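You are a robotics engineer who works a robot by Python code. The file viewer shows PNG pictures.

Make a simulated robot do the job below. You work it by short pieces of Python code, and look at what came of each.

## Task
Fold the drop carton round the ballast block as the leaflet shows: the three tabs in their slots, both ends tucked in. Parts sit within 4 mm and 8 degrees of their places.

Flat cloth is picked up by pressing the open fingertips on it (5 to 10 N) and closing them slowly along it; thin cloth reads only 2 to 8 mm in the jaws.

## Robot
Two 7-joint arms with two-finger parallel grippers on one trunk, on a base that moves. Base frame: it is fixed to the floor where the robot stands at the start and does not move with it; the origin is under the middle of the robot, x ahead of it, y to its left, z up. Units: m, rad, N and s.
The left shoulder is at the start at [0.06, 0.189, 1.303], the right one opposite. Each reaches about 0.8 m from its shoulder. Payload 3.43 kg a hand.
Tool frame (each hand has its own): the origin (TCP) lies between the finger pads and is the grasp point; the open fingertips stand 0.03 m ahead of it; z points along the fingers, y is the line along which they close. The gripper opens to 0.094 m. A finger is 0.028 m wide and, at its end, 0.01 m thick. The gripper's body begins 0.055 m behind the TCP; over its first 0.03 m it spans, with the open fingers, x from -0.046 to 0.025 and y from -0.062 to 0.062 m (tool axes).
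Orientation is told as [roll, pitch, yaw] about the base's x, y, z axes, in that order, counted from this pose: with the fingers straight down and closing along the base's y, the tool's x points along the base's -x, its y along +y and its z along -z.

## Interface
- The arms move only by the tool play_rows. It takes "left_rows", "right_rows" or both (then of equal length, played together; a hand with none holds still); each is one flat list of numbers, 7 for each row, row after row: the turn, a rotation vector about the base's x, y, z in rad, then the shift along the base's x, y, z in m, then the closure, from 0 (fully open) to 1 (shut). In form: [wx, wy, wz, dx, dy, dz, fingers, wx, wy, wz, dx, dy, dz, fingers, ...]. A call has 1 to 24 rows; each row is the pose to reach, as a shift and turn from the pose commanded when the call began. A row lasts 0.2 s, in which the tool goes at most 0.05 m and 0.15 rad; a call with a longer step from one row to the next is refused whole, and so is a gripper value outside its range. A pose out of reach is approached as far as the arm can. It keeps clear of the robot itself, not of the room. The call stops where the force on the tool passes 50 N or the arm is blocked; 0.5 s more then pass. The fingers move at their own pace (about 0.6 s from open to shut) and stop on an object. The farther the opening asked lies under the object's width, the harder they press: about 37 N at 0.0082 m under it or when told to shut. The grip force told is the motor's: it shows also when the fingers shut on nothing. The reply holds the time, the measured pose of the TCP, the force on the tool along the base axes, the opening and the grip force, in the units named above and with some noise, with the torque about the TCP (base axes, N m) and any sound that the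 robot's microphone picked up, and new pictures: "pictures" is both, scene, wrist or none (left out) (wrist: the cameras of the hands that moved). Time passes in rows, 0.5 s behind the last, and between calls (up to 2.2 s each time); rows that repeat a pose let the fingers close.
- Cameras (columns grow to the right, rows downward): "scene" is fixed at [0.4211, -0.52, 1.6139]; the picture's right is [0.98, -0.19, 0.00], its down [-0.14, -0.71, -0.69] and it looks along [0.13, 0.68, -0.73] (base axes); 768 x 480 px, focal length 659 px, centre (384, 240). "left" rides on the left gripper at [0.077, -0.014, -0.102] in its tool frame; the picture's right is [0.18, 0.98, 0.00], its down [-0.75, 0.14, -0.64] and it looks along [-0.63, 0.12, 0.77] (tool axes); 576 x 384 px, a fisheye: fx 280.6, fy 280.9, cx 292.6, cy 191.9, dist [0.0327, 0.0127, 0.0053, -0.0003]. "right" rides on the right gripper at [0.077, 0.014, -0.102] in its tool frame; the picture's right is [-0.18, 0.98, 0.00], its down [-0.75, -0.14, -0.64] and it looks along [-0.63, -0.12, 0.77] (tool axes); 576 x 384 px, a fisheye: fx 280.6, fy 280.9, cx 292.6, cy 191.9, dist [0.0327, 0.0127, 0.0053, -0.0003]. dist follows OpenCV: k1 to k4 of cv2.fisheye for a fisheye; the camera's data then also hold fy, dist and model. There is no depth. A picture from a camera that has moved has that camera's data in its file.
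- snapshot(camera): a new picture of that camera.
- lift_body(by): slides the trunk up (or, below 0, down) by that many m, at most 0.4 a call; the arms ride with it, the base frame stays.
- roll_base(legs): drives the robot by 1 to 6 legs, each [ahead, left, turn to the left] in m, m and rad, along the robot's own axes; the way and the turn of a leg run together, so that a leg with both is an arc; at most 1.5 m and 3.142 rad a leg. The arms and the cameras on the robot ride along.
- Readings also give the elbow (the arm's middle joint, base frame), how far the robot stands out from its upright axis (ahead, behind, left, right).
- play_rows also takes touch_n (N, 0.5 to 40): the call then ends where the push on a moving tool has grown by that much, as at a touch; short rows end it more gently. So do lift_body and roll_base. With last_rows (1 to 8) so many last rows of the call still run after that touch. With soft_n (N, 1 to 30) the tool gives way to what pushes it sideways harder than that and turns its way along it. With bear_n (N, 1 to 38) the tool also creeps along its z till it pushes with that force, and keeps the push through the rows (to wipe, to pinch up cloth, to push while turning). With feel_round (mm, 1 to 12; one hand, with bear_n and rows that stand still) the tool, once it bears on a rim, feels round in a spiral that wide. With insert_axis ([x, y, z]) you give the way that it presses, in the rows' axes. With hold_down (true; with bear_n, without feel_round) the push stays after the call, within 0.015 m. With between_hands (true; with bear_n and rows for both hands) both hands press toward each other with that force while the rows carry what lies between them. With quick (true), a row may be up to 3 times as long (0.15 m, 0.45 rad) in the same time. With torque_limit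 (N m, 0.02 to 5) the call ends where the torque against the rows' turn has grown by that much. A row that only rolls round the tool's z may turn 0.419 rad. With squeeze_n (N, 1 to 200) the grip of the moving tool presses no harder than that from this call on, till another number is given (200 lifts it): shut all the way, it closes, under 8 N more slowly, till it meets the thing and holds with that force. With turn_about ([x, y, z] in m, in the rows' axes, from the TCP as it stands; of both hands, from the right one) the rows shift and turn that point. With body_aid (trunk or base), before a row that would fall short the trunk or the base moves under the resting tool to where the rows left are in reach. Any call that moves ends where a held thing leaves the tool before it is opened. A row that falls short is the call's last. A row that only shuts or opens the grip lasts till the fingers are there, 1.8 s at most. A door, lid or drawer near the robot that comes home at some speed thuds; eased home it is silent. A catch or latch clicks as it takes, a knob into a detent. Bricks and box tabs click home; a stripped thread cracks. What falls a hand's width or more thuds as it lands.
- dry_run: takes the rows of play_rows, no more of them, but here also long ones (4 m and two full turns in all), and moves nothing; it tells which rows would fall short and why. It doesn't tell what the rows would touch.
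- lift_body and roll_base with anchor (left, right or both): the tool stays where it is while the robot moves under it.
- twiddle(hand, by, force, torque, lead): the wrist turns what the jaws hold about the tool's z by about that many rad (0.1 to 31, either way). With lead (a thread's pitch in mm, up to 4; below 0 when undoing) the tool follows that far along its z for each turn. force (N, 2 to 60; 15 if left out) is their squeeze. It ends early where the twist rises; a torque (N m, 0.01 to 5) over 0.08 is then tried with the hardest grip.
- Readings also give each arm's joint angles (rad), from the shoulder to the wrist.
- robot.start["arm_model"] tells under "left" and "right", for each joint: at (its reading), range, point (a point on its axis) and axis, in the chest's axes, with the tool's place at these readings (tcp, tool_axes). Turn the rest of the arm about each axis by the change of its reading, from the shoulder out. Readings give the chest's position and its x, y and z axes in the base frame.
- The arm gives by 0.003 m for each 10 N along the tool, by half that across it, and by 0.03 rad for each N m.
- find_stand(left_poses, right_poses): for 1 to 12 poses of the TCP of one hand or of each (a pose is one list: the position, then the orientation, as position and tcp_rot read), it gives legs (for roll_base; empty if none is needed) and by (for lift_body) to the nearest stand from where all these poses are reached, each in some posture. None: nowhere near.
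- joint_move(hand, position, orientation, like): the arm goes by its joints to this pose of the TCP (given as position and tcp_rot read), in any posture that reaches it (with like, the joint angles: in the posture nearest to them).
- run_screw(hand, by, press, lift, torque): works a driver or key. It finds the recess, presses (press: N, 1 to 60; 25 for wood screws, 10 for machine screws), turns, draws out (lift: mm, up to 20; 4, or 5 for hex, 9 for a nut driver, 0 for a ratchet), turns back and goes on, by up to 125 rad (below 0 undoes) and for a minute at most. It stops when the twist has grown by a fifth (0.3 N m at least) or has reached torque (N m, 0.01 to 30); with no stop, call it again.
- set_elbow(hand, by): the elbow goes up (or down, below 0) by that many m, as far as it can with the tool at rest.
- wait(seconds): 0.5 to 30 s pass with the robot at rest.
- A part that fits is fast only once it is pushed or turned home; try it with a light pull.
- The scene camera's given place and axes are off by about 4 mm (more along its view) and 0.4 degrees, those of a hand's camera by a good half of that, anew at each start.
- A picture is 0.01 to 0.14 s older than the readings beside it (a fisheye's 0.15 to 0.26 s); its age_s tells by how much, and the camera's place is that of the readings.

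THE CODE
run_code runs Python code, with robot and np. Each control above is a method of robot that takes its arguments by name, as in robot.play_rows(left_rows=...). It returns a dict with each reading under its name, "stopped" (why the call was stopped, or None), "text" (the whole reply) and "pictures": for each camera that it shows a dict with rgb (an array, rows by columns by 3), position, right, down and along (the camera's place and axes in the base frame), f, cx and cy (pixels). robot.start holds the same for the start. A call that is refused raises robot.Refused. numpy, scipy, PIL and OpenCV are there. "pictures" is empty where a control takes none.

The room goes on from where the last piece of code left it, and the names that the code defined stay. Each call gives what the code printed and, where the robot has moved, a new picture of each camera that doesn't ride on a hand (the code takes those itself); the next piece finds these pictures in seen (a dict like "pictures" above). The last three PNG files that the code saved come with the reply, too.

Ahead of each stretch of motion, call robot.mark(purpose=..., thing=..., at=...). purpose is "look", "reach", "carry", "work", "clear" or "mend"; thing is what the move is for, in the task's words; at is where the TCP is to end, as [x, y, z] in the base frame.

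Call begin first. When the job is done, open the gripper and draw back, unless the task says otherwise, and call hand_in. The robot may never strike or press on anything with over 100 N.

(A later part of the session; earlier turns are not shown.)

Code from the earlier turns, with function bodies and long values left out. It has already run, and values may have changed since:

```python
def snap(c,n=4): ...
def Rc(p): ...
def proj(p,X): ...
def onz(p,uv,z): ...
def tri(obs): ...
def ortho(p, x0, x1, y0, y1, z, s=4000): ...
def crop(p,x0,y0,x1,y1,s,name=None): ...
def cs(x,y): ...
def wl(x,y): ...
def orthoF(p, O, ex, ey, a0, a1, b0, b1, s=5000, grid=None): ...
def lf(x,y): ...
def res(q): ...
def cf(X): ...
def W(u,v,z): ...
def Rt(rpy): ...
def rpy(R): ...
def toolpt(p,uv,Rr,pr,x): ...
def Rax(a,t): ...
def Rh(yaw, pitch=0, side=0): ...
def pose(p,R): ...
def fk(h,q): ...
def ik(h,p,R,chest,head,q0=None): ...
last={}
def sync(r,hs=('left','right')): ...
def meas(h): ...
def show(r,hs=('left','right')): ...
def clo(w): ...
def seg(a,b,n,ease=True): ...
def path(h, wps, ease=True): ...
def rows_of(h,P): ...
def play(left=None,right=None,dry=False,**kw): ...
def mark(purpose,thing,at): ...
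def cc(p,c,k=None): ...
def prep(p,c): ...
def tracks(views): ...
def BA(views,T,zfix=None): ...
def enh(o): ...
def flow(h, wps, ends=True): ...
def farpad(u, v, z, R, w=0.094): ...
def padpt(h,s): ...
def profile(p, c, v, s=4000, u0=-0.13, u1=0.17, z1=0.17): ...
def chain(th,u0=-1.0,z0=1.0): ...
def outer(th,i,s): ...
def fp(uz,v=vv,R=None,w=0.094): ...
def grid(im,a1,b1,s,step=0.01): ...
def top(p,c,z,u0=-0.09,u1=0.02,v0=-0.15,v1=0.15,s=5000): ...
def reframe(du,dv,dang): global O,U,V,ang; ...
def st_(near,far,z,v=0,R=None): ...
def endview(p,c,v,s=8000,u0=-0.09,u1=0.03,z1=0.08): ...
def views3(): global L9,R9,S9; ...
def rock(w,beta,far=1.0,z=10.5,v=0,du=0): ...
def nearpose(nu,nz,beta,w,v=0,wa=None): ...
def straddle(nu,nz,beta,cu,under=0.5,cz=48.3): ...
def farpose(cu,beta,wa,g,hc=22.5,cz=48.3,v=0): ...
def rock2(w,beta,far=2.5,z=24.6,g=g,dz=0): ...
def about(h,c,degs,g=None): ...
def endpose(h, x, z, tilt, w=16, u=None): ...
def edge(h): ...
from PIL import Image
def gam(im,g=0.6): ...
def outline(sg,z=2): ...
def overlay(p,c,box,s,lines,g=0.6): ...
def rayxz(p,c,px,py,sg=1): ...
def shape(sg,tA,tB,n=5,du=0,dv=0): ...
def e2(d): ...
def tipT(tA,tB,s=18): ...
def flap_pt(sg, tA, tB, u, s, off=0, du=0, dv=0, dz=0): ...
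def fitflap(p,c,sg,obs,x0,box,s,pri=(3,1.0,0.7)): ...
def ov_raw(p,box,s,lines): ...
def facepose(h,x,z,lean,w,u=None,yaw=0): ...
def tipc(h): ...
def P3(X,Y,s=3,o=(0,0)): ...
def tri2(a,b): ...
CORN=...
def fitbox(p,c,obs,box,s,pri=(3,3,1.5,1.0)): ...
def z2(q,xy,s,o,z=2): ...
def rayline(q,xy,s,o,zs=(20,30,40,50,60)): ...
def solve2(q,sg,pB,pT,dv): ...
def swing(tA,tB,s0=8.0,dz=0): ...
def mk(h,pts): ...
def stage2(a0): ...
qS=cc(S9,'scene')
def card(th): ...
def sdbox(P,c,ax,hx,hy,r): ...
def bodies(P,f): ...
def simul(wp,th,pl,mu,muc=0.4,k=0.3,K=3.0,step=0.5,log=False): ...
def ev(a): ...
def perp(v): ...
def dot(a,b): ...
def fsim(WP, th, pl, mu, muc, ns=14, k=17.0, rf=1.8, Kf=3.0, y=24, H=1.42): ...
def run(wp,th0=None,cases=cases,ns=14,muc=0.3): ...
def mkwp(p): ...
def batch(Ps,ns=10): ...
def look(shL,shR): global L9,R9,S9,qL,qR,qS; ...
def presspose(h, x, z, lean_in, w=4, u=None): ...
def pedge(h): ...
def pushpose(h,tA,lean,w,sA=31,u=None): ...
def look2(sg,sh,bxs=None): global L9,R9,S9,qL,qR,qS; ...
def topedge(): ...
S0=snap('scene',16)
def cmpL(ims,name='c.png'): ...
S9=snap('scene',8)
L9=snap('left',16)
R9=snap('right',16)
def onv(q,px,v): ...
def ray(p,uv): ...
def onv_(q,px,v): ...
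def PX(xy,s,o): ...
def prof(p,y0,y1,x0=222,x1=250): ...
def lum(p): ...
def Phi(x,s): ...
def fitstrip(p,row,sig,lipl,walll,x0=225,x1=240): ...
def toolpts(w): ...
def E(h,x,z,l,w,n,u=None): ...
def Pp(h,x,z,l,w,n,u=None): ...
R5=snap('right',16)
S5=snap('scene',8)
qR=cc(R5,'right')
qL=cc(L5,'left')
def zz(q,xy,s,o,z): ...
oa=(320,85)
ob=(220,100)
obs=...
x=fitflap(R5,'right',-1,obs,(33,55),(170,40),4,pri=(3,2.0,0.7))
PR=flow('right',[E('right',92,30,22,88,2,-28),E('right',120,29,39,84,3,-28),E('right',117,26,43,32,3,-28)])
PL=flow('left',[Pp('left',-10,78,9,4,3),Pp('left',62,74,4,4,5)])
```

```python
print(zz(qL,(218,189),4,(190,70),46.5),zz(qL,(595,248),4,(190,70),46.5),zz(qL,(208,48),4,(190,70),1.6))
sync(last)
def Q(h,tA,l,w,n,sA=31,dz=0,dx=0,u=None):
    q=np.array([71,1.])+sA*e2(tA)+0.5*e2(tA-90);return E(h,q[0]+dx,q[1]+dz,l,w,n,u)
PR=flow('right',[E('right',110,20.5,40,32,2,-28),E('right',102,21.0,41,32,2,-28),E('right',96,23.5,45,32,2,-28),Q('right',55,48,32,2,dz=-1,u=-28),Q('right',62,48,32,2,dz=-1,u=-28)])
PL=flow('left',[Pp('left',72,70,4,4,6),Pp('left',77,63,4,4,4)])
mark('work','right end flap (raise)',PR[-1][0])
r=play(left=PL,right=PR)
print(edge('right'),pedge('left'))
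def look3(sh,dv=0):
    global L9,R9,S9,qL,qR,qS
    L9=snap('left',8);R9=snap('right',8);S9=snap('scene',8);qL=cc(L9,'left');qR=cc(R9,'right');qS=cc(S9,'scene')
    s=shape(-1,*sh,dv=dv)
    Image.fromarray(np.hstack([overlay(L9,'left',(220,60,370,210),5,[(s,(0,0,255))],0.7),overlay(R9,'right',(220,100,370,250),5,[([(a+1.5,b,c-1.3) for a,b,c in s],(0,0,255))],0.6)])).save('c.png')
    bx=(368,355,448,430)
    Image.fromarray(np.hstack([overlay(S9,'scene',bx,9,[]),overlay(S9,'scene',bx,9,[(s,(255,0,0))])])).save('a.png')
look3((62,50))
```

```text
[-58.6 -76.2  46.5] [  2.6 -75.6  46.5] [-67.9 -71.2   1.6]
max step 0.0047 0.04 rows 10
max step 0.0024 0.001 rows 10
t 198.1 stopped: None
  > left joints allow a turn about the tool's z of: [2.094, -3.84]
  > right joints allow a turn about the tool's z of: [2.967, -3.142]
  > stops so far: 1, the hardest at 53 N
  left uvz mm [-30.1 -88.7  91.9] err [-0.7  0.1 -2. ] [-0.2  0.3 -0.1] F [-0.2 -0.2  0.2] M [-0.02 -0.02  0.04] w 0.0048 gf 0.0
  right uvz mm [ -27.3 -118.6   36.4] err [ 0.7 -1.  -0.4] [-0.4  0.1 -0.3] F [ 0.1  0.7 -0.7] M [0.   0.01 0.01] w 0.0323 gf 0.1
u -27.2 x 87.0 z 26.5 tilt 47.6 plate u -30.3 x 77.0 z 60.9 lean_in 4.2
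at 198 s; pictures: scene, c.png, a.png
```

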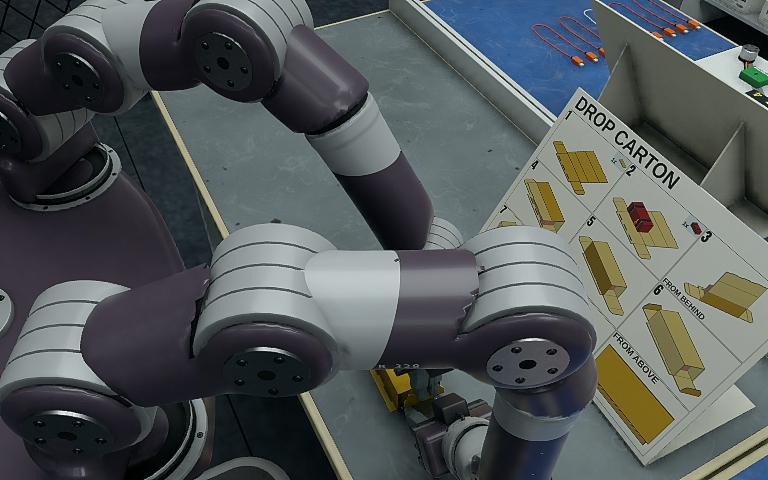

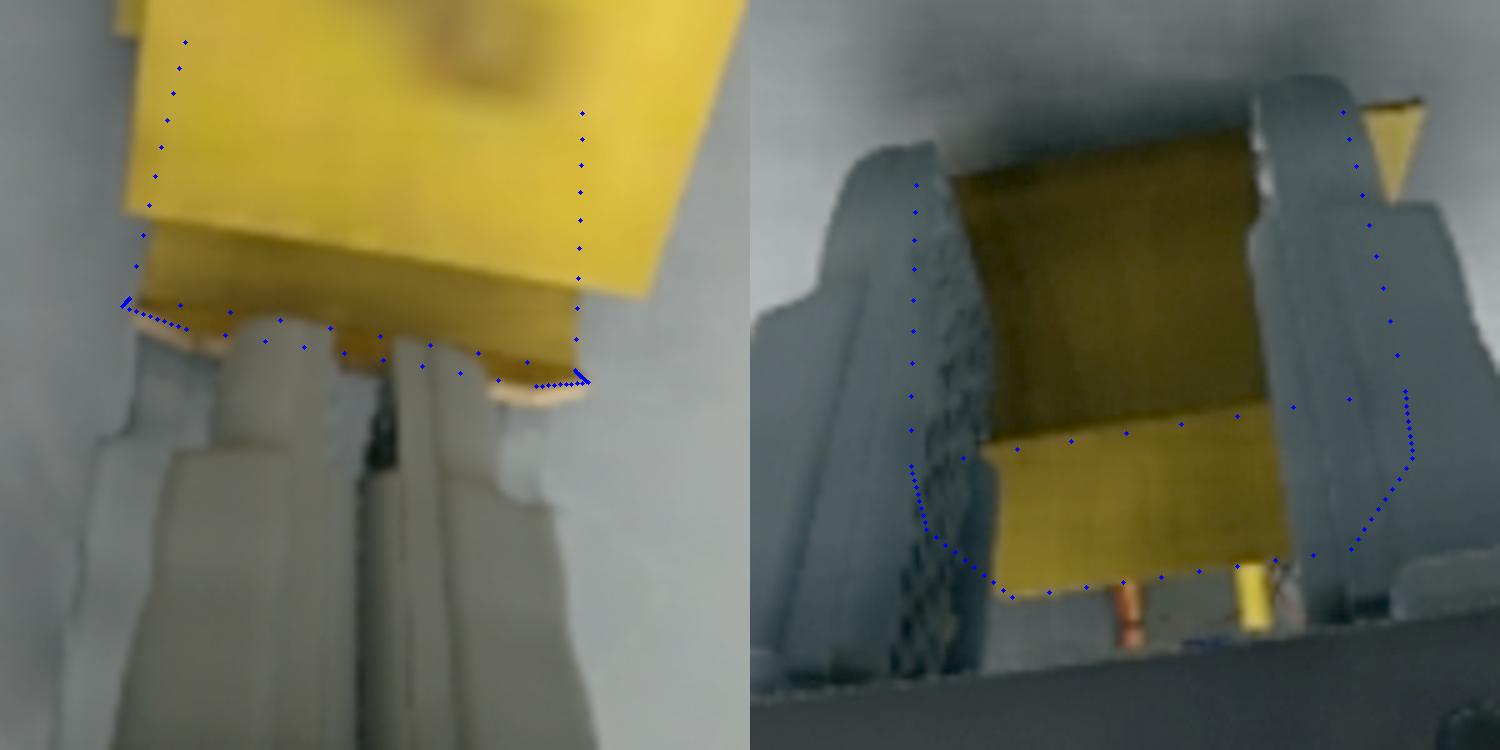

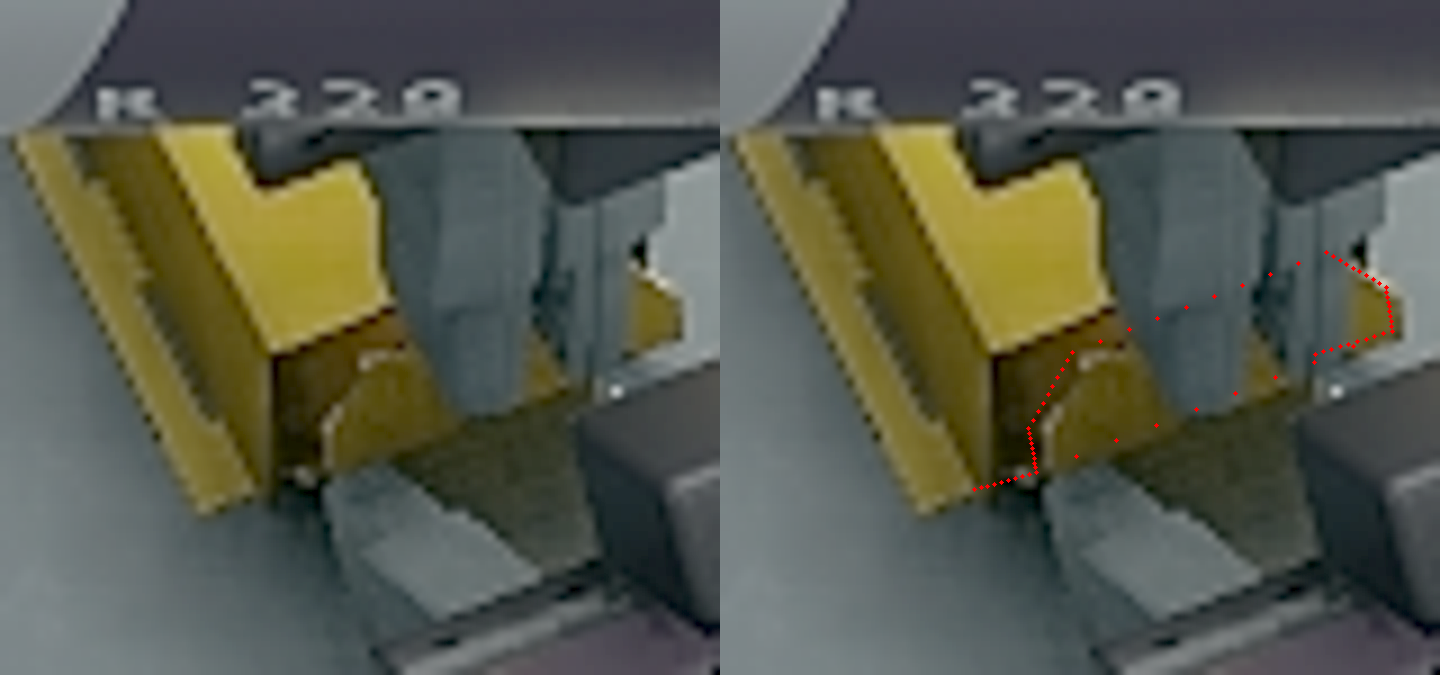

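```python
print(zz(qL,(125,211),5,(220,60),46.5),zz(qL,(648,297),5,(220,60),46.5),zz(qL,(115,36),5,(220,60),1.6))
obs=[((-28,43,-0.8),(140,300)),((28,43,-0.8),(575,372)),((-28,51,0),(134,322)),((28,51,0),(588,392)),((20,61,0),(545,400)),((-20,61,0),(190,346))]
x=fitflap(L9,'left',-1,obs,(60,50),(220,60),5,pri=(3,0.5,0.3))
print(np.array([71,1.])+43*e2(x[0]),tipT(x[0],x[1]))
obs=[((-20,61,0),(368,358)),((-28,51,0),(325,432)),((-28,43,0),(328,472)),((28,51,0),(680,295)),((28,43,0),(682,335))]
x=fitflap(S9,'scene',-1,obs,(60,50),(368,355),9,pri=(3,0.5,0.3))
print(np.array([71,1.])+43*e2(x[0]),tipT(x[0],x[1]))
print(zz(qS,(270,355),9,(368,355),46.5),zz(qS,(200,515),9,(368,355),1.6))
```

```text
[-58.4 -75.6  46.5] [  2.6 -75.1  46.5] [-67.4 -71.3   1.6]
tA,tB,du,dv,dz [60.1 48.7  1.   0.  -0. ] +- [1.1 1.7 0.2 0.5 0.3] res [-0.2  0.6  1.2  0.6 -0.6 -1.5  0.4  0.1 -1.8  0.6  0.9 -0.2  0.3  0.  -0.1]
[92.46078493 38.26170568] [86.6585749  55.30090633]
tA,tB,du,dv,dz [60.8 46.8  1.5 -0.   0. ] +- [0.9 4.5 0.4 0.5 0.3] res [ 0.   0.3 -0.2  0.1  0.4  0.4 -0.4 -0.5  0.1 -0.3  0.5 -0.   0. ]
[91.97543395 38.53706396] [86.53130845 55.6940304 ]
[-57.8 -75.5  46.5] [-66.8 -72.    1.6]
at 198 s; pictures: none, as the robot has not moved
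```

```python
sync(last)
uR=-27.3;uL=-29.0
PL=flow('left',[Pp('left',77.8,57.5,4,4,2,uL),Pp('left',78.6,52,5,4,2,uL),Pp('left',79,47,6.5,4,2,uL),Pp('left',79,40.2,8,4,3,uL),Pp('left',78.6,40.2,8,4,3,uL),Pp('left',78.3,41.5,8,4,3,uL)])
PR=flow('right',[Q('right',63.5,47.6,32,2,dz=-1,u=uR),Q('right',53,47,32,2,sA=32,dz=-1,u=uR),Q('right',48,46,32,2,sA=33,dz=-0.5,u=uR),Q('right',45,46,32,3,sA=33,dz=-0.5,u=uR),Q('right',57,47,32,3,sA=32,dz=-1,u=uR),Q('right',69,47,32,3,dz=-1,u=uR)])
mark('work','right tongue (tuck under the top)',PL[-1][0])
r=play(left=PL,right=PR,touch_n=9)
print(edge('right'),pedge('left'))
look3((68,110))
```

```text
max step 0.0027 0.013 rows 15
max step 0.0032 0.01 rows 15
t 200.6 stopped: stopped in row 10 (left hand): the force on the tool changed by as much as was asked; the commanded pose now lies on the row's line, as far along as the tool got
  > left joints allow a turn about the tool's z of: [1.92, -4.014]
  > right joints allow a turn about the tool's z of: [2.967, -3.142]
  > stops so far: 1, the hardest at 53 N
  > stopped in row 10 (left hand): the force on the tool changed by as much as was asked; the commanded pose now lies on the row's line, as far along as the tool got
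  left uvz mm [-26.6 -90.   76.1] err [0. 0. 0.] [0. 0. 0.] F [0.  0.6 1.2] M [ 0.01 -0.03  0.02] w 0.0048 gf 0.0
  right uvz mm [ -26.5 -125.6   34.4] err [0. 0. 0.] [0. 0. 0.] F [ 0.6 -0.4 -2.9] M [-0.06 -0.01  0.02] w 0.0323 gf 0.0
u -26.5 x 94.3 z 23.7 tilt 46.1 plate u -26.6 x 80.0 z 44.5 lean_in 7.6
at 201 s; pictures: scene, c.png, a.png
```

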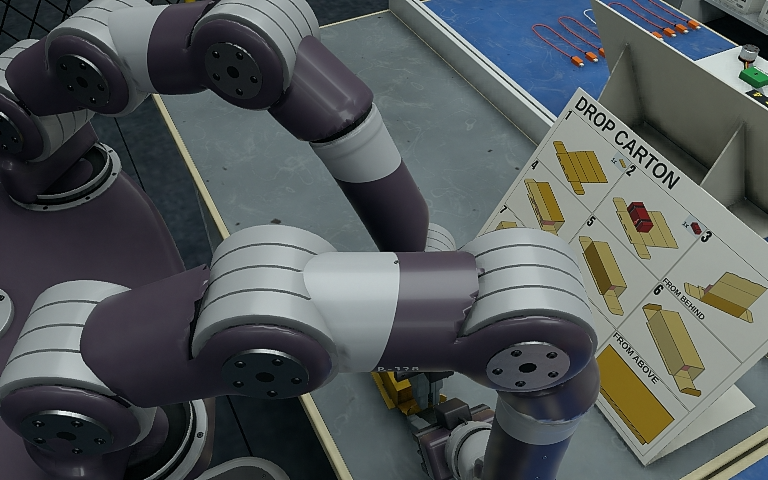

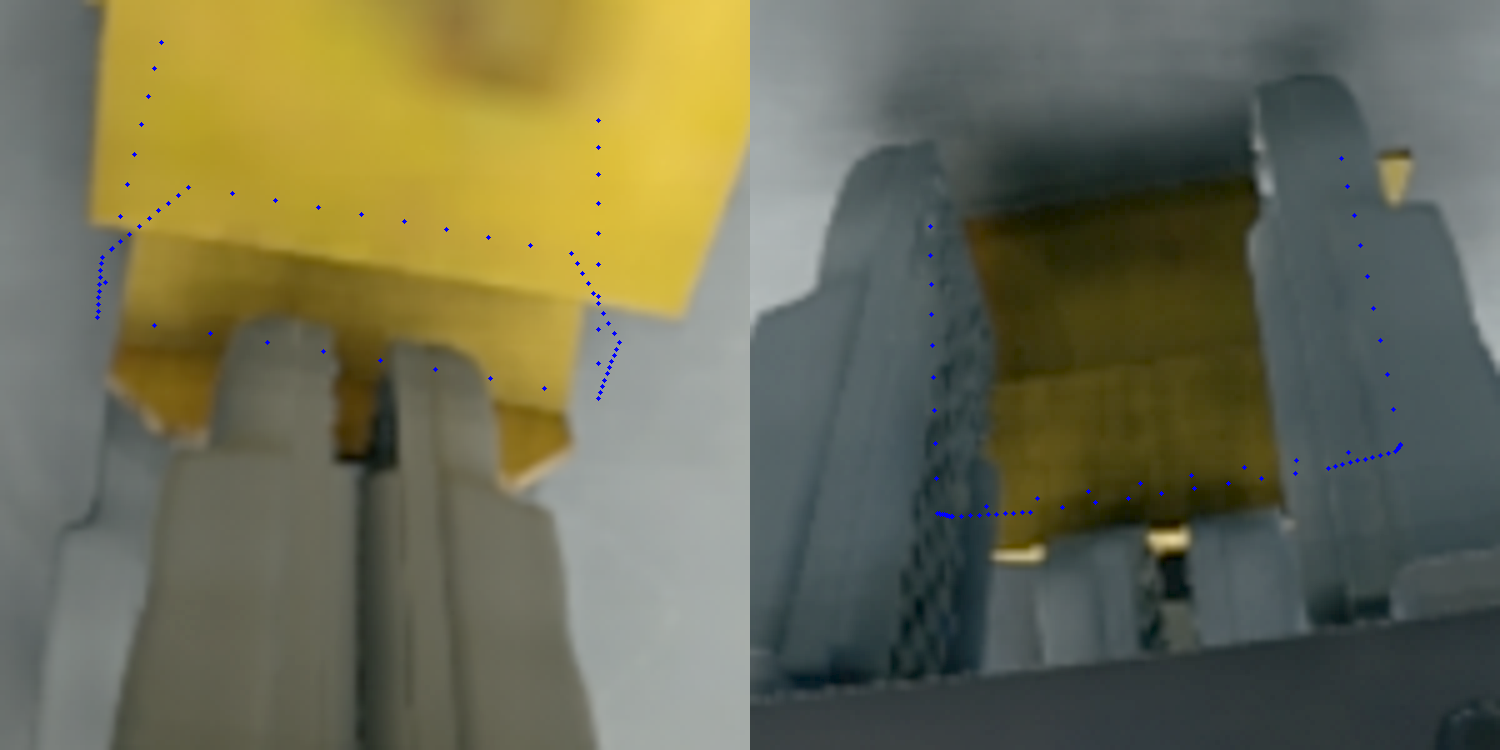

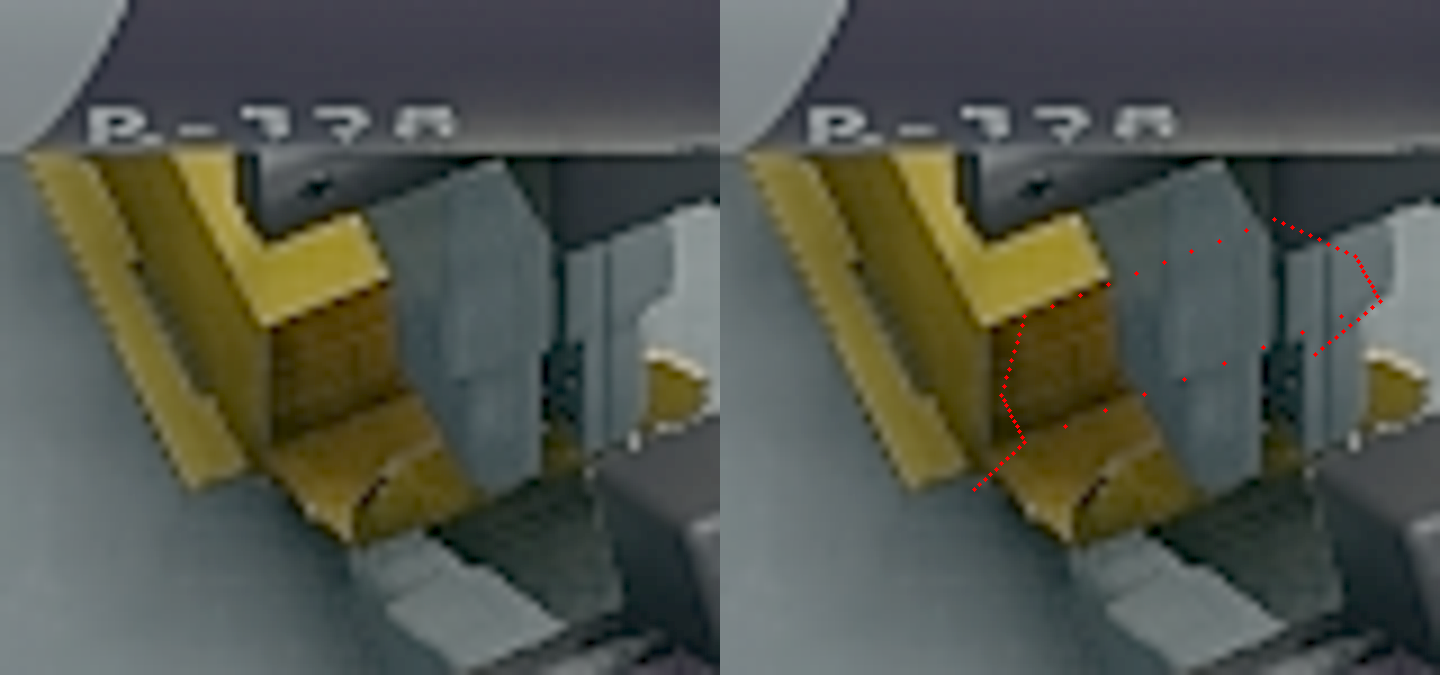

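```python
print('L',zz(qL,(90,221),5,(220,60),46.5),zz(qL,(685,320),5,(220,60),46.5),zz(qL,(85,4),5,(220,60),1.6))
print('S',zz(qS,(268,330),9,(368,355),46.5),zz(qS,(193,493),9,(368,355),1.6))
gam(crop(L9,190,0,420,190,5),0.7).save('b.png')
obs=[((-28,43,-0.8),(122,342)),((28,43,-0.8),(566,414)),((-28,51,0),(108,382)),((28,51,0),(572,452)),((20,61,0),(513,490)),((-20,61,0),(160,432))]
x=fitflap(L9,'left',-1,obs,(45,60),(220,60),5,pri=(3,4,0.3))
print(np.array([71,1.])+43*e2(x[0]),tipT(x[0],x[1]))
obs=[((-20,61,0),(392,462)),((-28,51,0),(355,512)),((-28,43,0),(355,545)),((28,51,0),(705,378)),((20,61,0),(648,352)),((-28,0,-0.8),(268,452))]
x=fitflap(S9,'scene',-1,obs,(45,60),(368,355),9,pri=(3,4,0.3))
print(np.array([71,1.])+43*e2(x[0]),tipT(x[0],x[1]))
```

```text
L [-58.4 -71.8  46.5] [  3.2 -71.5  46.5] [-67.5 -67.    1.6]
S [-56.4 -71.7  46.5] [-66.3 -68.2   1.6]
tA,tB,du,dv,dz [39.1 55.   0.9  5.  -0. ] +- [1.4 1.7 0.2 0.4 0.3] res [-1.6  0.5 -0.1  0.3 -0.1 -1.2 -0.3 -0.3  0.3 -0.3  1.6  1.1  0.3  1.3 -0.1]
[104.36474713  28.12551657] [103.08630669  46.08005889]
tA,tB,du,dv,dz [40.7 56.7  2.   4.1 -0. ] +- [1.4 4.1 0.4 0.9 0.3] res [ 1.7 -1.7 -0.6  0.8 -0.3  1.  -0.  -0.6  1.4 -0.1 -2.4  0.8  0.7  1.  -0. ]
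[103.58411911  29.05842443] [101.26231066  46.90805203]
at 201 s; pictures: b.png
```

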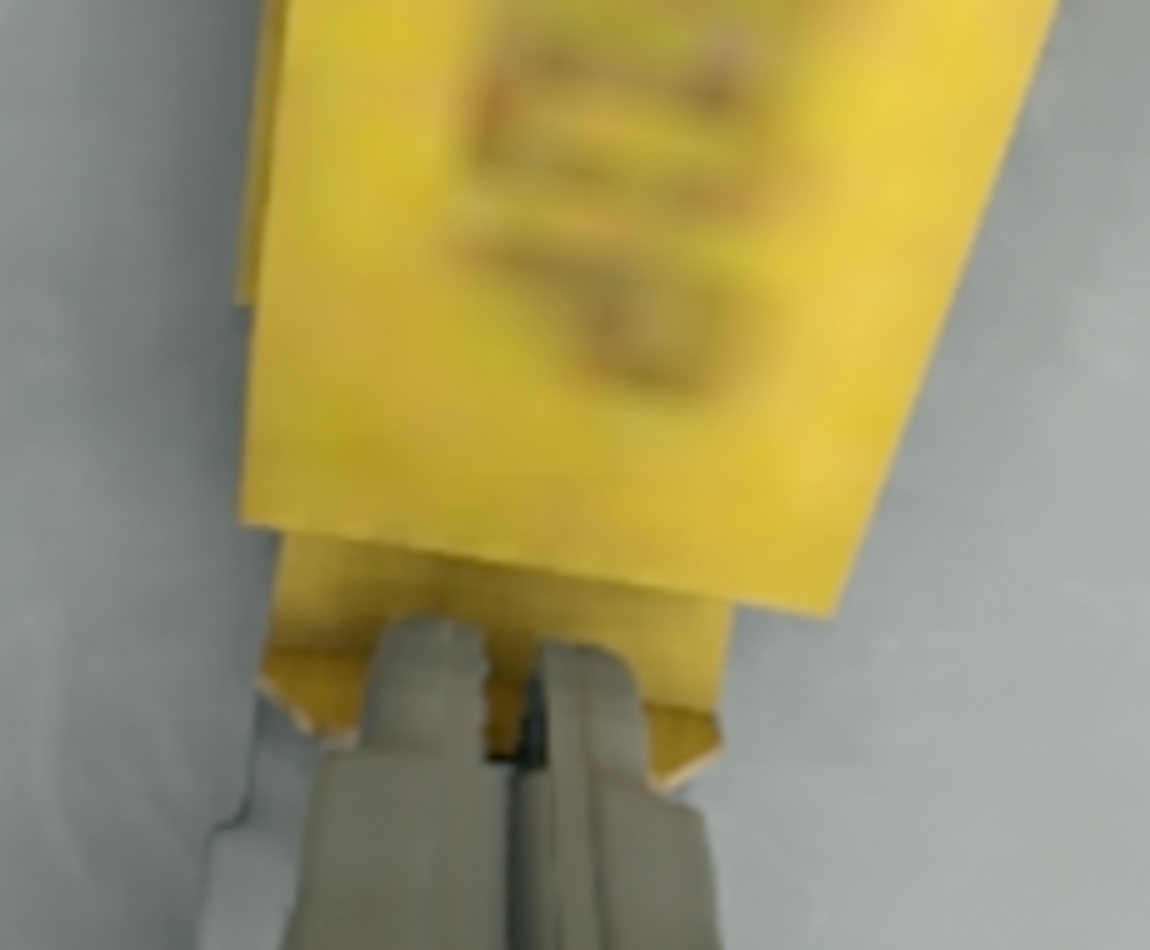

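```python
reframe(0.0005,0.0038,0)
sync(last);print(edge('right'),pedge('left'))
uR=-27.5;uL=-28.5
PL=flow('left',[Pp('left',85.5,51,6,4,2,uL),Pp('left',92.5,55.5,2,4,3,uL)])
PR=flow('right',[(None,None,None,2),Q('right',49,46,32,3,sA=33,u=uR)])
mark('mend','right tongue (set up the stroke again)',PL[-1][0])
r=play(left=PL,right=PR,touch_n=9)
print(edge('right'),pedge('left'))
look3((49,51))
```

```text
u -27.0 x 98.1 z 23.7 tilt 46.1 plate u -27.1 x 83.8 z 44.5 lean_in 7.6
max step 0.0039 0.027 rows 5
max step 0.0027 0.002 rows 5
t 202.1 stopped: None
  > left joints allow a turn about the tool's z of: [2.094, -3.84]
  > right joints allow a turn about the tool's z of: [2.967, -3.142]
  > stops so far: 1, the hardest at 53 N
  left uvz mm [ -28.5 -105.    85.5] err [-0.   0.4 -0.5] [-0.2 -0.1 -0.1] F [-0.5 -0.2  0.6] M [-0.    0.04 -0.01] w 0.0048 gf 0.1
  right uvz mm [ -29.4 -125.3   37.4] err [-1.9 -1.   1.1] [ 0.1 -0.1  0.2] F [-0.2  0.  -0.4] M [-0.04  0.02  0.03] w 0.0323 gf 0.0
u -29.5 x 94.0 z 26.7 tilt 46.1 plate u -28.5 x 92.2 z 55.0 lean_in 2.2
at 202 s; pictures: scene, c.png, a.png
```

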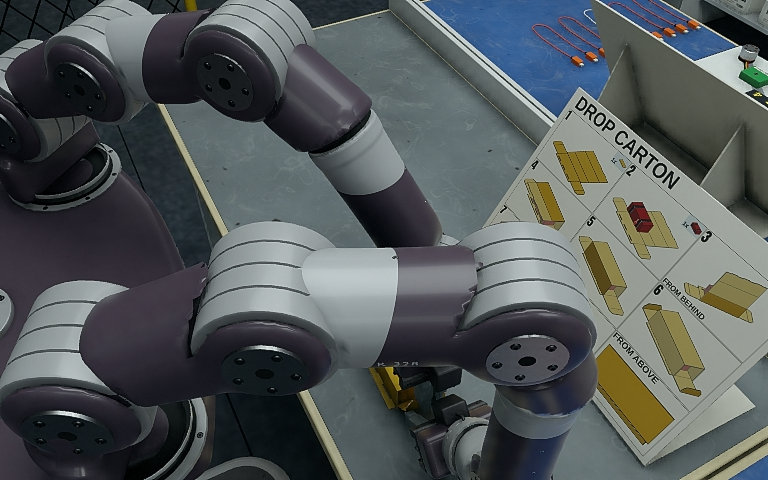

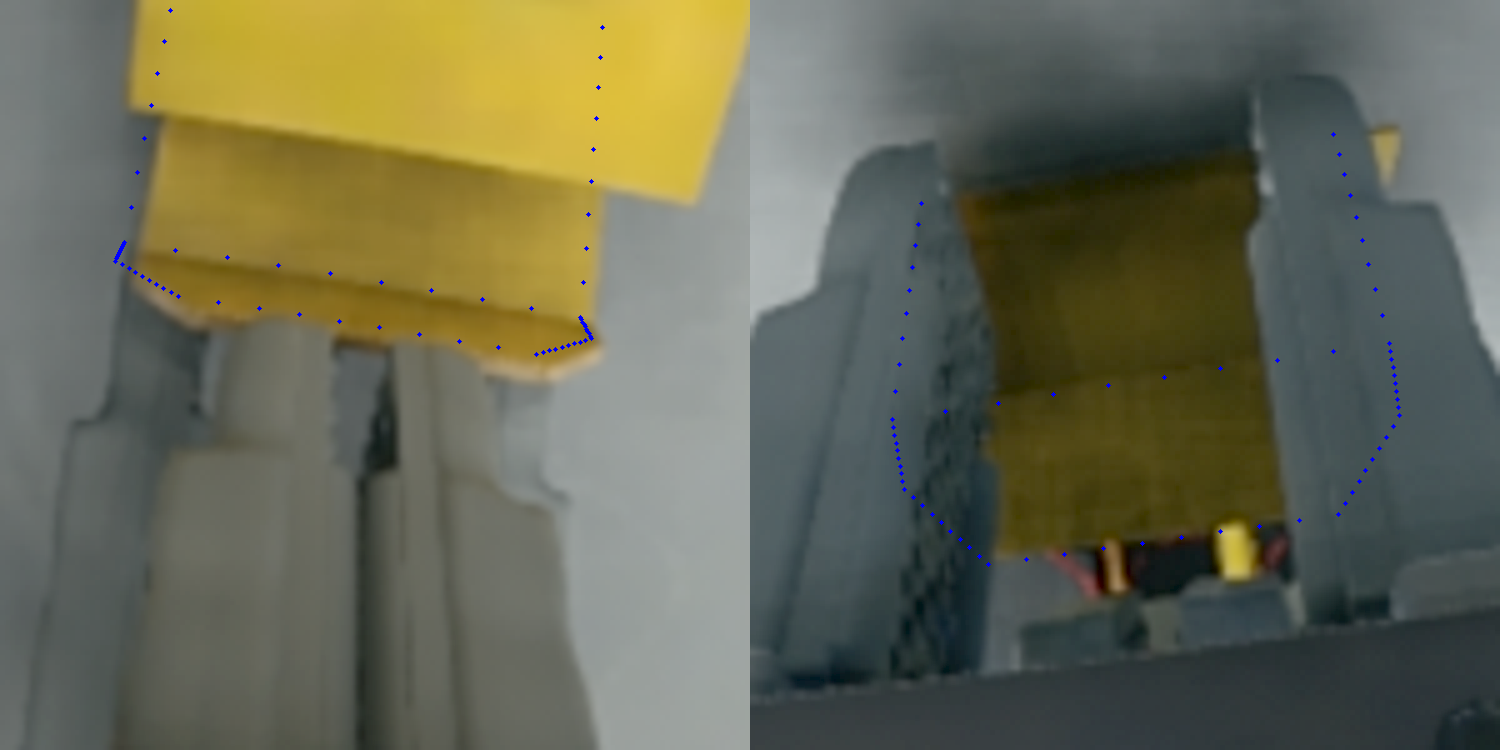

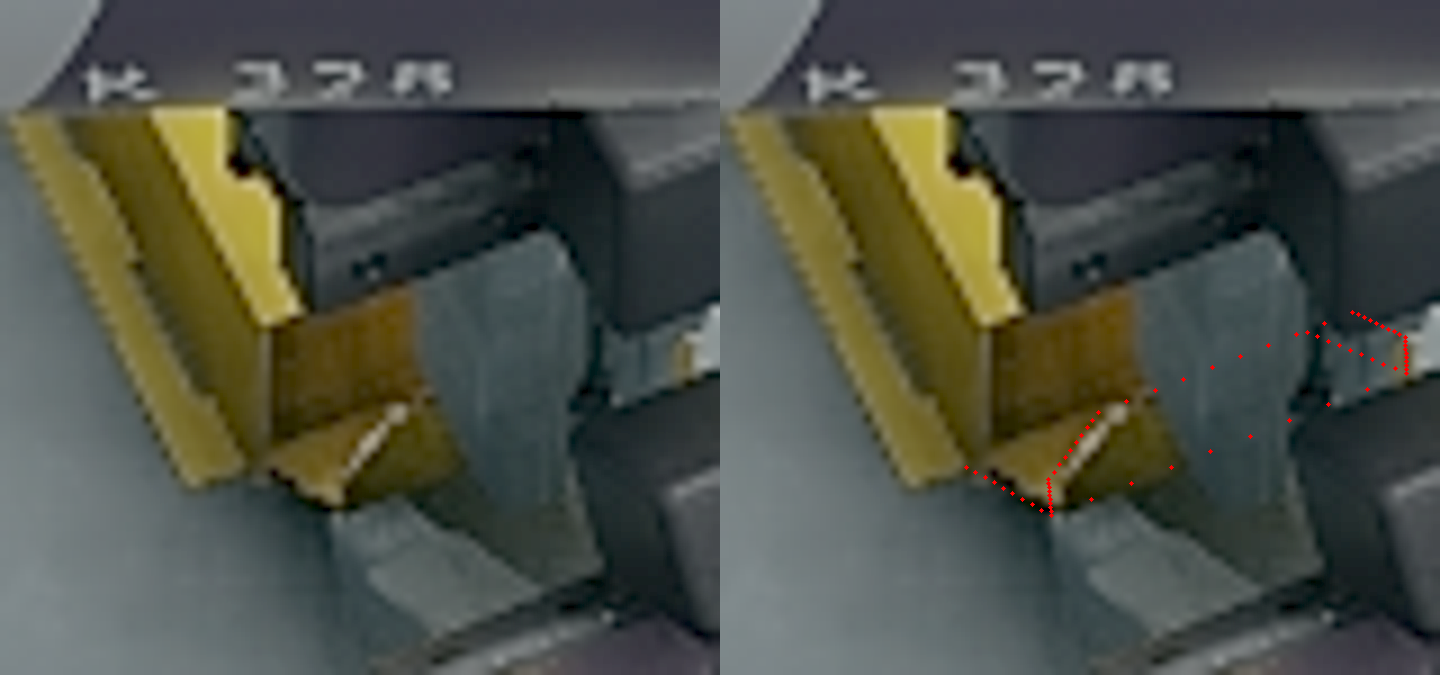

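```python
print('L',zz(qL,(130,107),5,(220,60),46.5),zz(qL,(696,205),5,(220,60),46.5))
print('S',zz(qS,(263,325),9,(368,355),46.5),zz(qS,(190,490),9,(368,355),1.6))
obs=[((-28,43,-0.8),(142,250)),((28,43,-0.8),(592,326)),((-28,51,0),(132,283)),((28,51,0),(602,355)),((20,61,0),(548,378)),((-20,61,0),(195,323))]
x=fitflap(L9,'left',-1,obs,(45,50),(220,60),5,pri=(3,0.5,0.3))
print(np.array([71,1.])+43*e2(x[0]),tipT(x[0],x[1]))
obs=[((-20,61,0),(398,412)),((-28,51,0),(340,478)),((-28,43,0),(338,505)),((-28,0,-0.8),(262,452))]
x=fitflap(S9,'scene',-1,obs,(45,50),(368,355),9,pri=(3,0.7,0.3))
print(np.array([71,1.])+43*e2(x[0]),tipT(x[0],x[1]))
```

```text
L [-57.3 -77.   46.5] [  4.3 -76.6  46.5]
S [-57.2 -74.5  46.5] [-67.  -71.4   1.6]
tA,tB,du,dv,dz [47.  47.2  2.1 -0.4  0.2] +- [1.2 1.8 0.2 0.4 0.3] res [ 0.4  0.4  0.  -0.2  0.9 -1.6 -0.6 -0.1 -0.5  0.6 -0.2 -0.1  0.7 -0.9  0.6]
[100.31099186  32.4621321 ] [98.97177815 50.4122437 ]
tA,tB,du,dv,dz [49.8 43.   1.9  0.2  0. ] +- [1.1 4.5 0.4 0.6 0.3] res [-0.6  0.5  0.5 -0.7  0.9 -0.1 -0.9  0.7  0.6  0.3  0.1]
[98.76025654 33.83851636] [97.89109308 51.81751953]
at 202 s; pictures: none, as the robot has not moved
```

```python
sync(last)
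uL=-27.5;uR=-28.5
PL=flow('left',[Pp('left',95.2,52.6,2,4,2,uL),Pp('left',93.3,49.3,2,4,1,uL),Pp('left',90,48.2,2,4,1,uL),Pp('left',86,46.0,2,4,1,uL),Pp('left',82.5,43.4,3,4,1,uL),Pp('left',79.8,40.9,5,4,1,uL),Pp('left',79.2,40.2,7,4,1,uL)])
mark('work','right tongue (bend over)',PL[-1][0])
r=play(left=PL,touch_n=10)
print(edge('right'),pedge('left'))
look3((47,105))
```

```text
max step 0.0047 0.035 rows 8
t 204.3 stopped: None
  > left joints allow a turn about the tool's z of: [1.92, -4.014]
  > stops so far: 1, the hardest at 53 N
  left uvz mm [-28.6 -90.5  73.5] err [-1.1 -1.1  1.8] [ 0.1 -0.2  0.4] F [-0.7 -0.5  1.5] M [0.04 0.05 0.  ] w 0.0048 gf 0.1
  right uvz mm [ -29.9 -125.    36.9] err [-0.4  0.3 -0.5] [0.1 0.1 0.1] F [1.4 0.2 0. ] M [-0.02 -0.02 -0.02] w 0.0323 gf 0.1
u -30.0 x 93.7 z 26.3 tilt 46.2 plate u -28.6 x 80.3 z 42.0 lean_in 6.9
at 204 s; pictures: scene, c.png, a.png
```

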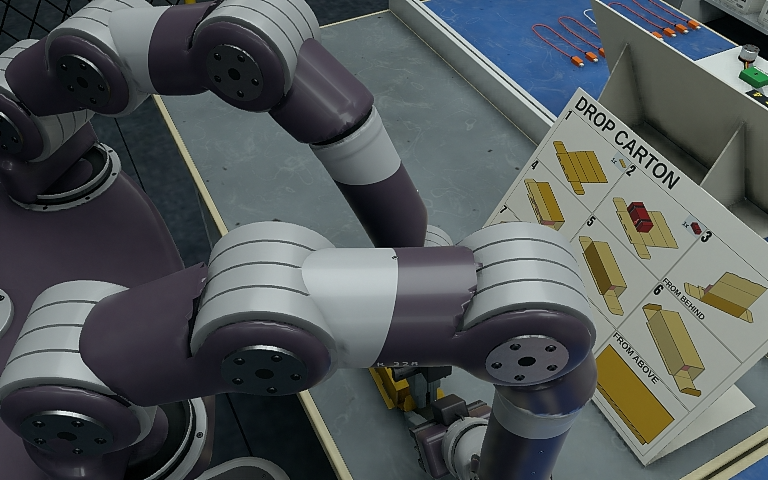

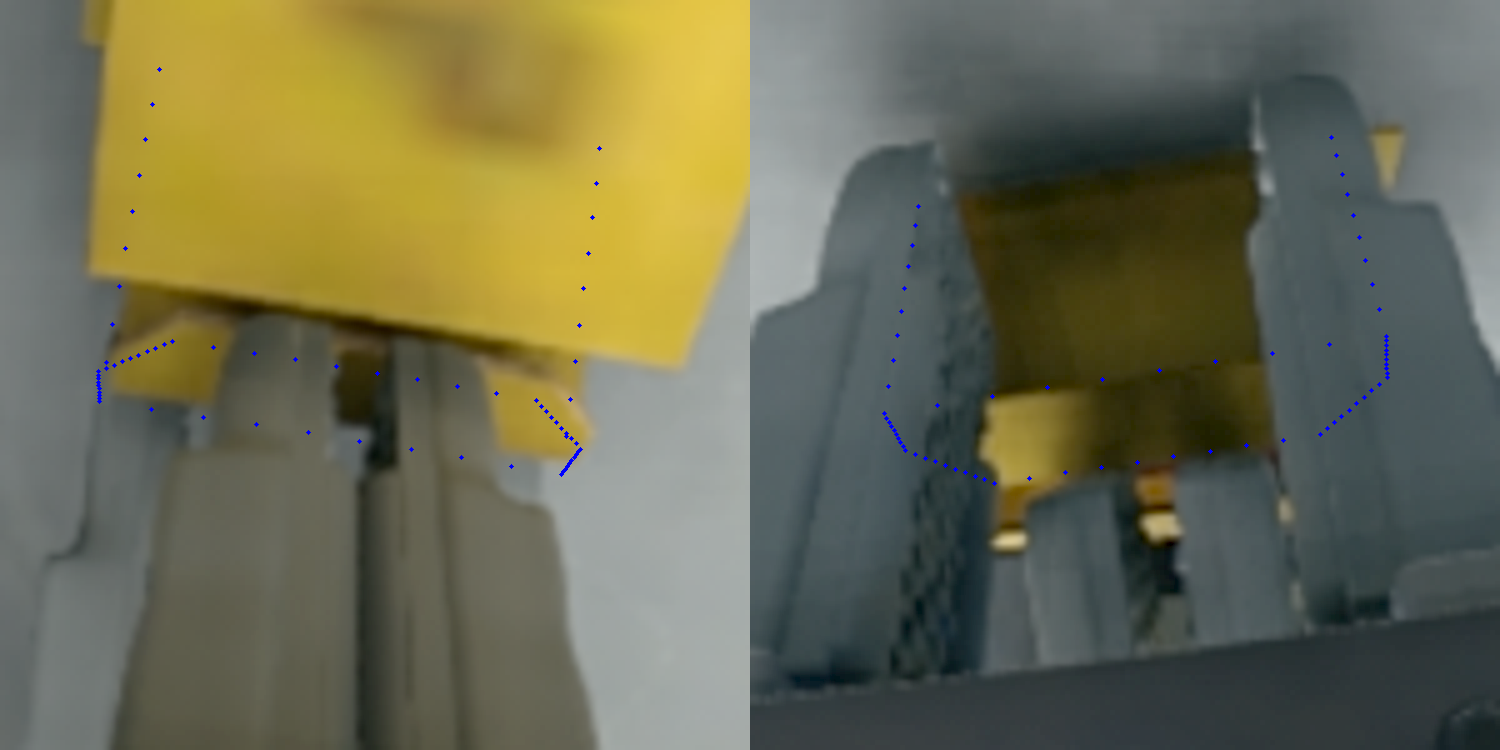

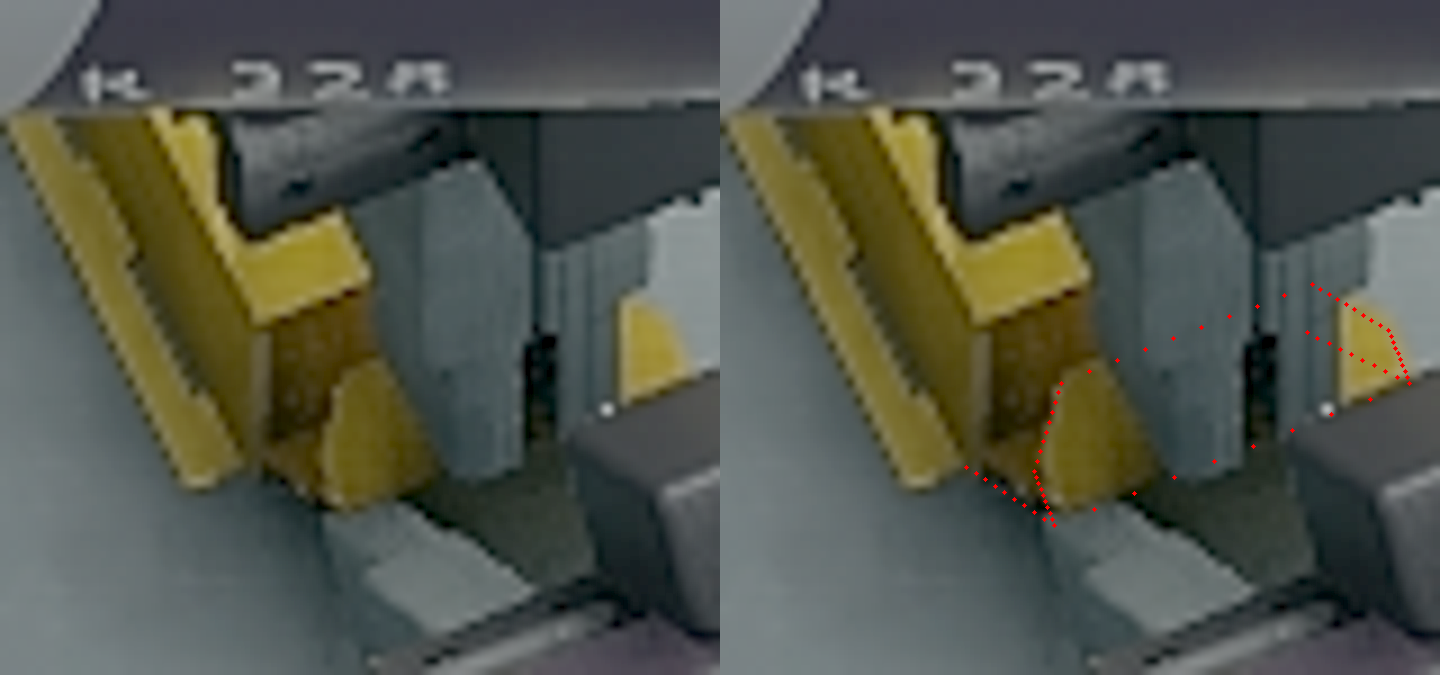

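```python
print('L',zz(qL,(88,273),5,(220,60),46.5),zz(qL,(684,370),5,(220,60),46.5))
PL=flow('left',[Pp('left',78.2,39.6,8,4,2,uL),Pp('left',78.2,39.8,8,4,2,uL),Pp('left',78.2,40.8,8,4,2,uL)])
PR=flow('right',[Q('right',54,46.5,32,2,sA=32.5,u=-27.5),Q('right',63,47,32,2,sA=32,u=-27.5),Q('right',71,46,32,2,sA=31.5,u=-27.5)])
mark('work','right end flap (tongue under the top)',PR[-1][0])
r=play(left=PL,right=PR,touch_n=9)
print(edge('right'),pedge('left'))
look3((69,110))
```

```text
L [-58.3 -74.   46.5] [  3.3 -73.4  46.5]
max step 0.0011 0.012 rows 6
max step 0.0026 0.013 rows 6
t 206.3 stopped: None
  > left joints allow a turn about the tool's z of: [1.92, -4.014]
  > right joints allow a turn about the tool's z of: [2.967, -3.142]
  > stops so far: 1, the hardest at 53 N
  left uvz mm [-27.9 -87.9  73.9] err [-0.4 -0.   1.4] [0.4 0.  0.3] F [1.2 1.3 2. ] M [ 0.03 -0.05  0.03] w 0.0049 gf 0.1
  right uvz mm [ -27.7 -113.3   40.4] err [-0.2 -0.3 -1. ] [-0.3  0.2 -0.1] F [-1.8 -1.1 -0.7] M [-0.05 -0.02  0.02] w 0.0327 gf 1.5
u -27.7 x 82.1 z 29.5 tilt 45.7 plate u -27.9 x 78.0 z 42.3 lean_in 7.6
at 206 s; pictures: scene, c.png, a.png
```

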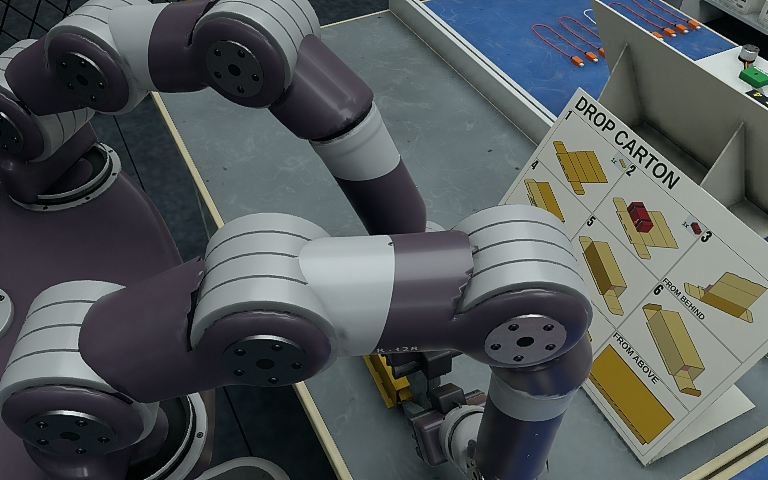

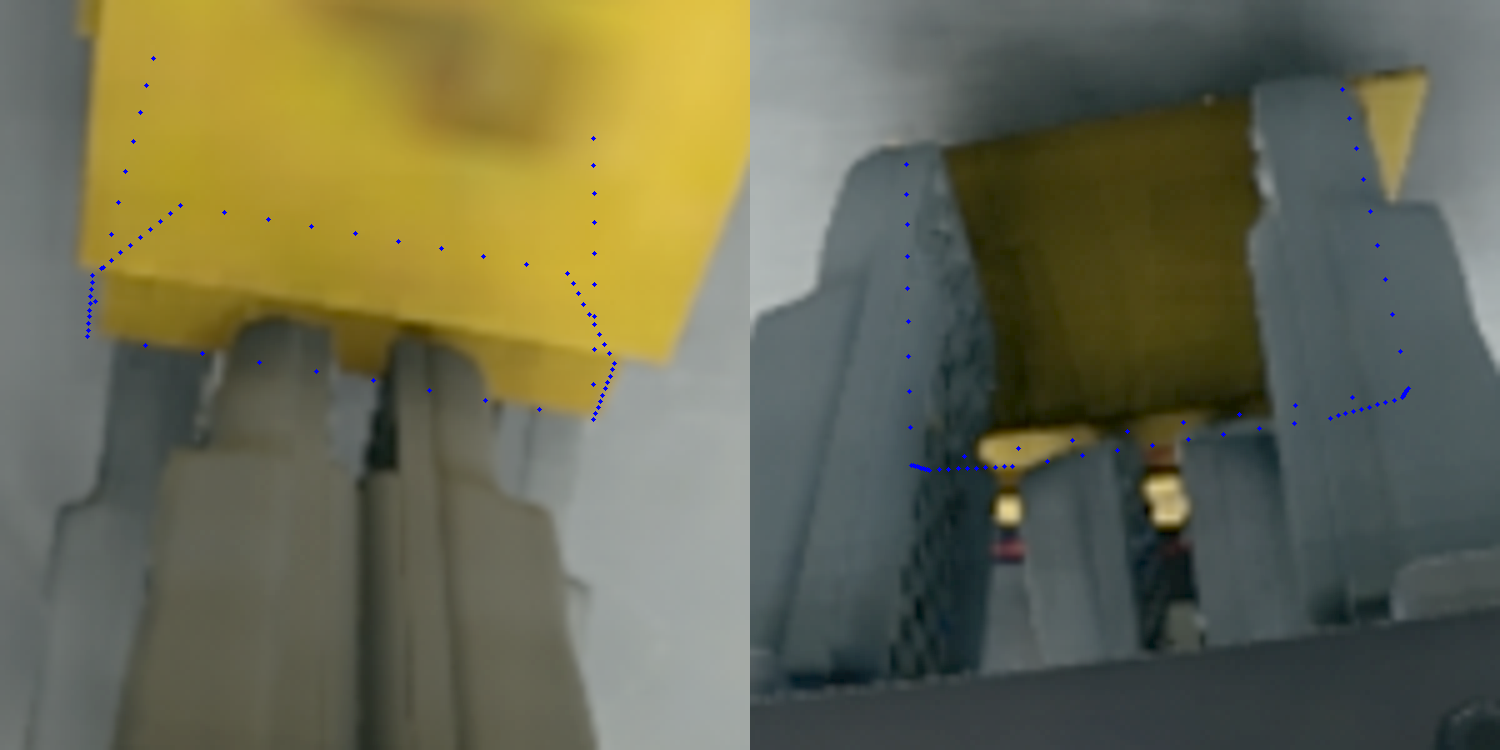

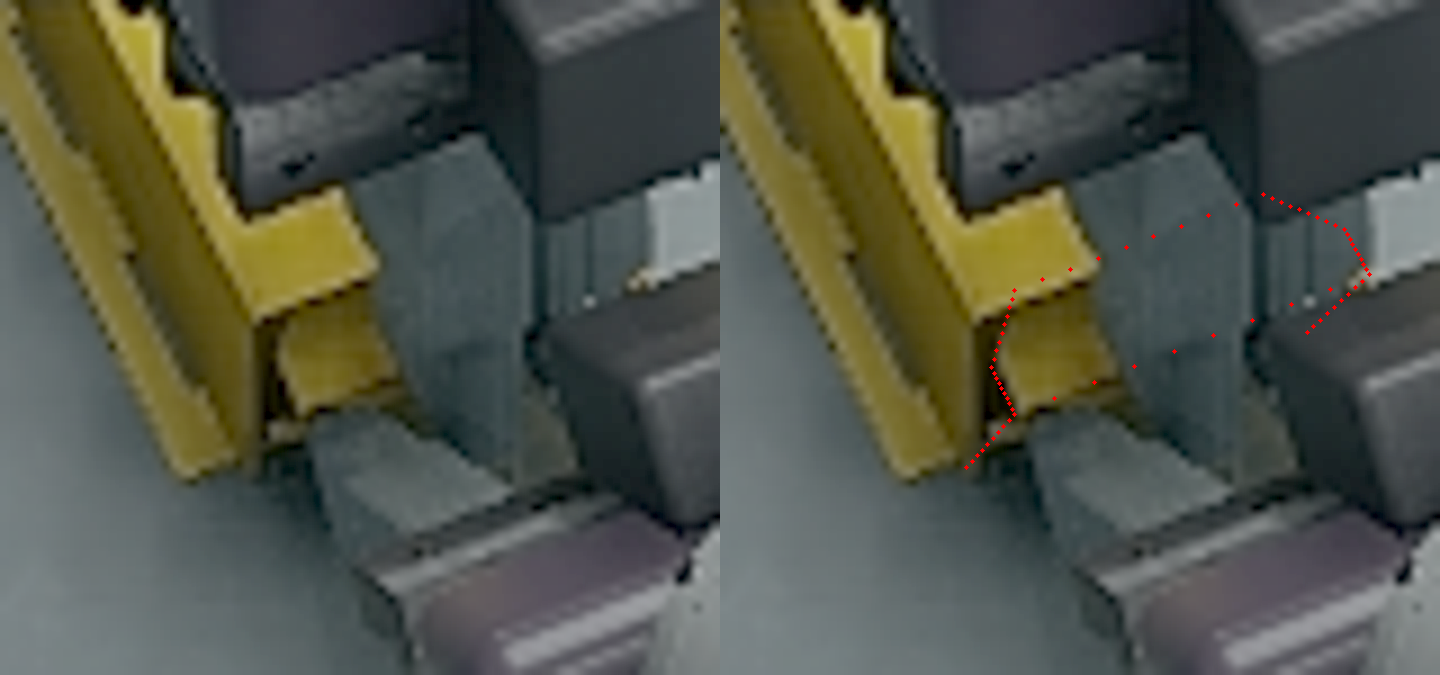

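```python
print('L',zz(qL,(80,263),5,(220,60),46.5),zz(qL,(668,362),5,(220,60),46.5))
print('S',zz(qS,(254,320),9,(368,355),46.5),zz(qS,(183,485),9,(368,355),1.6))
sync(last)
PL=flow('left',[Pp('left',79.5,48,8,4,2,-28),Pp('left',70,56,8,4,2,-28),Pp('left',-8,53,2,4,5,-29)])
PR=flow('right',[Q('right',73.5,46,32,2,sA=31.5,u=-27.5),Q('right',75.5,44,32,2,sA=32,u=-27.5),Q('right',77,25,14,5,sA=36.5,u=-27.5)])
mark('reach','carton top (hold it down)',PL[-1][0])
r=play(left=PL,right=PR)
print(edge('right'),pedge('left'))
look3((76,100))
gam(crop(R9,215,90,385,230,7),0.6).save('b.png')
```

```text
L [-58.3 -73.8  46.5] [  2.6 -73.6  46.5]
S [-58.1 -73.2  46.5] [-67.6 -70.2   1.6]
max step 0.021 0.034 rows 9
max step 0.0041 0.095 rows 9
t 208.6 stopped: None
  > left joints allow a turn about the tool's z of: [1.92, -4.014]
  > right joints allow a turn about the tool's z of: [2.967, -3.665]
  > stops so far: 1, the hardest at 53 N
  left uvz mm [-29.   -4.5  82.4] err [-0.   0.4 -1.1] [-0.7 -0.1 -0.2] F [-0.1  0.8  0.2] M [-0.02 -0.02 -0.01] w 0.0048 gf 0.2
  right uvz mm [ -27.5 -102.3   57.8] err [-0.   2.8  0.1] [ 0.3 -0.1  0.1] F [-1.1 -0.6 -0.2] M [ 0.02 -0.03  0.01] w 0.0136 gf 0.2
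u -27.5 x 76.8 z 36.7 tilt 25.3 plate u -28.9 x -8.0 z 51.8 lean_in 2.7
at 209 s; pictures: scene, c.png, a.png, b.png
```

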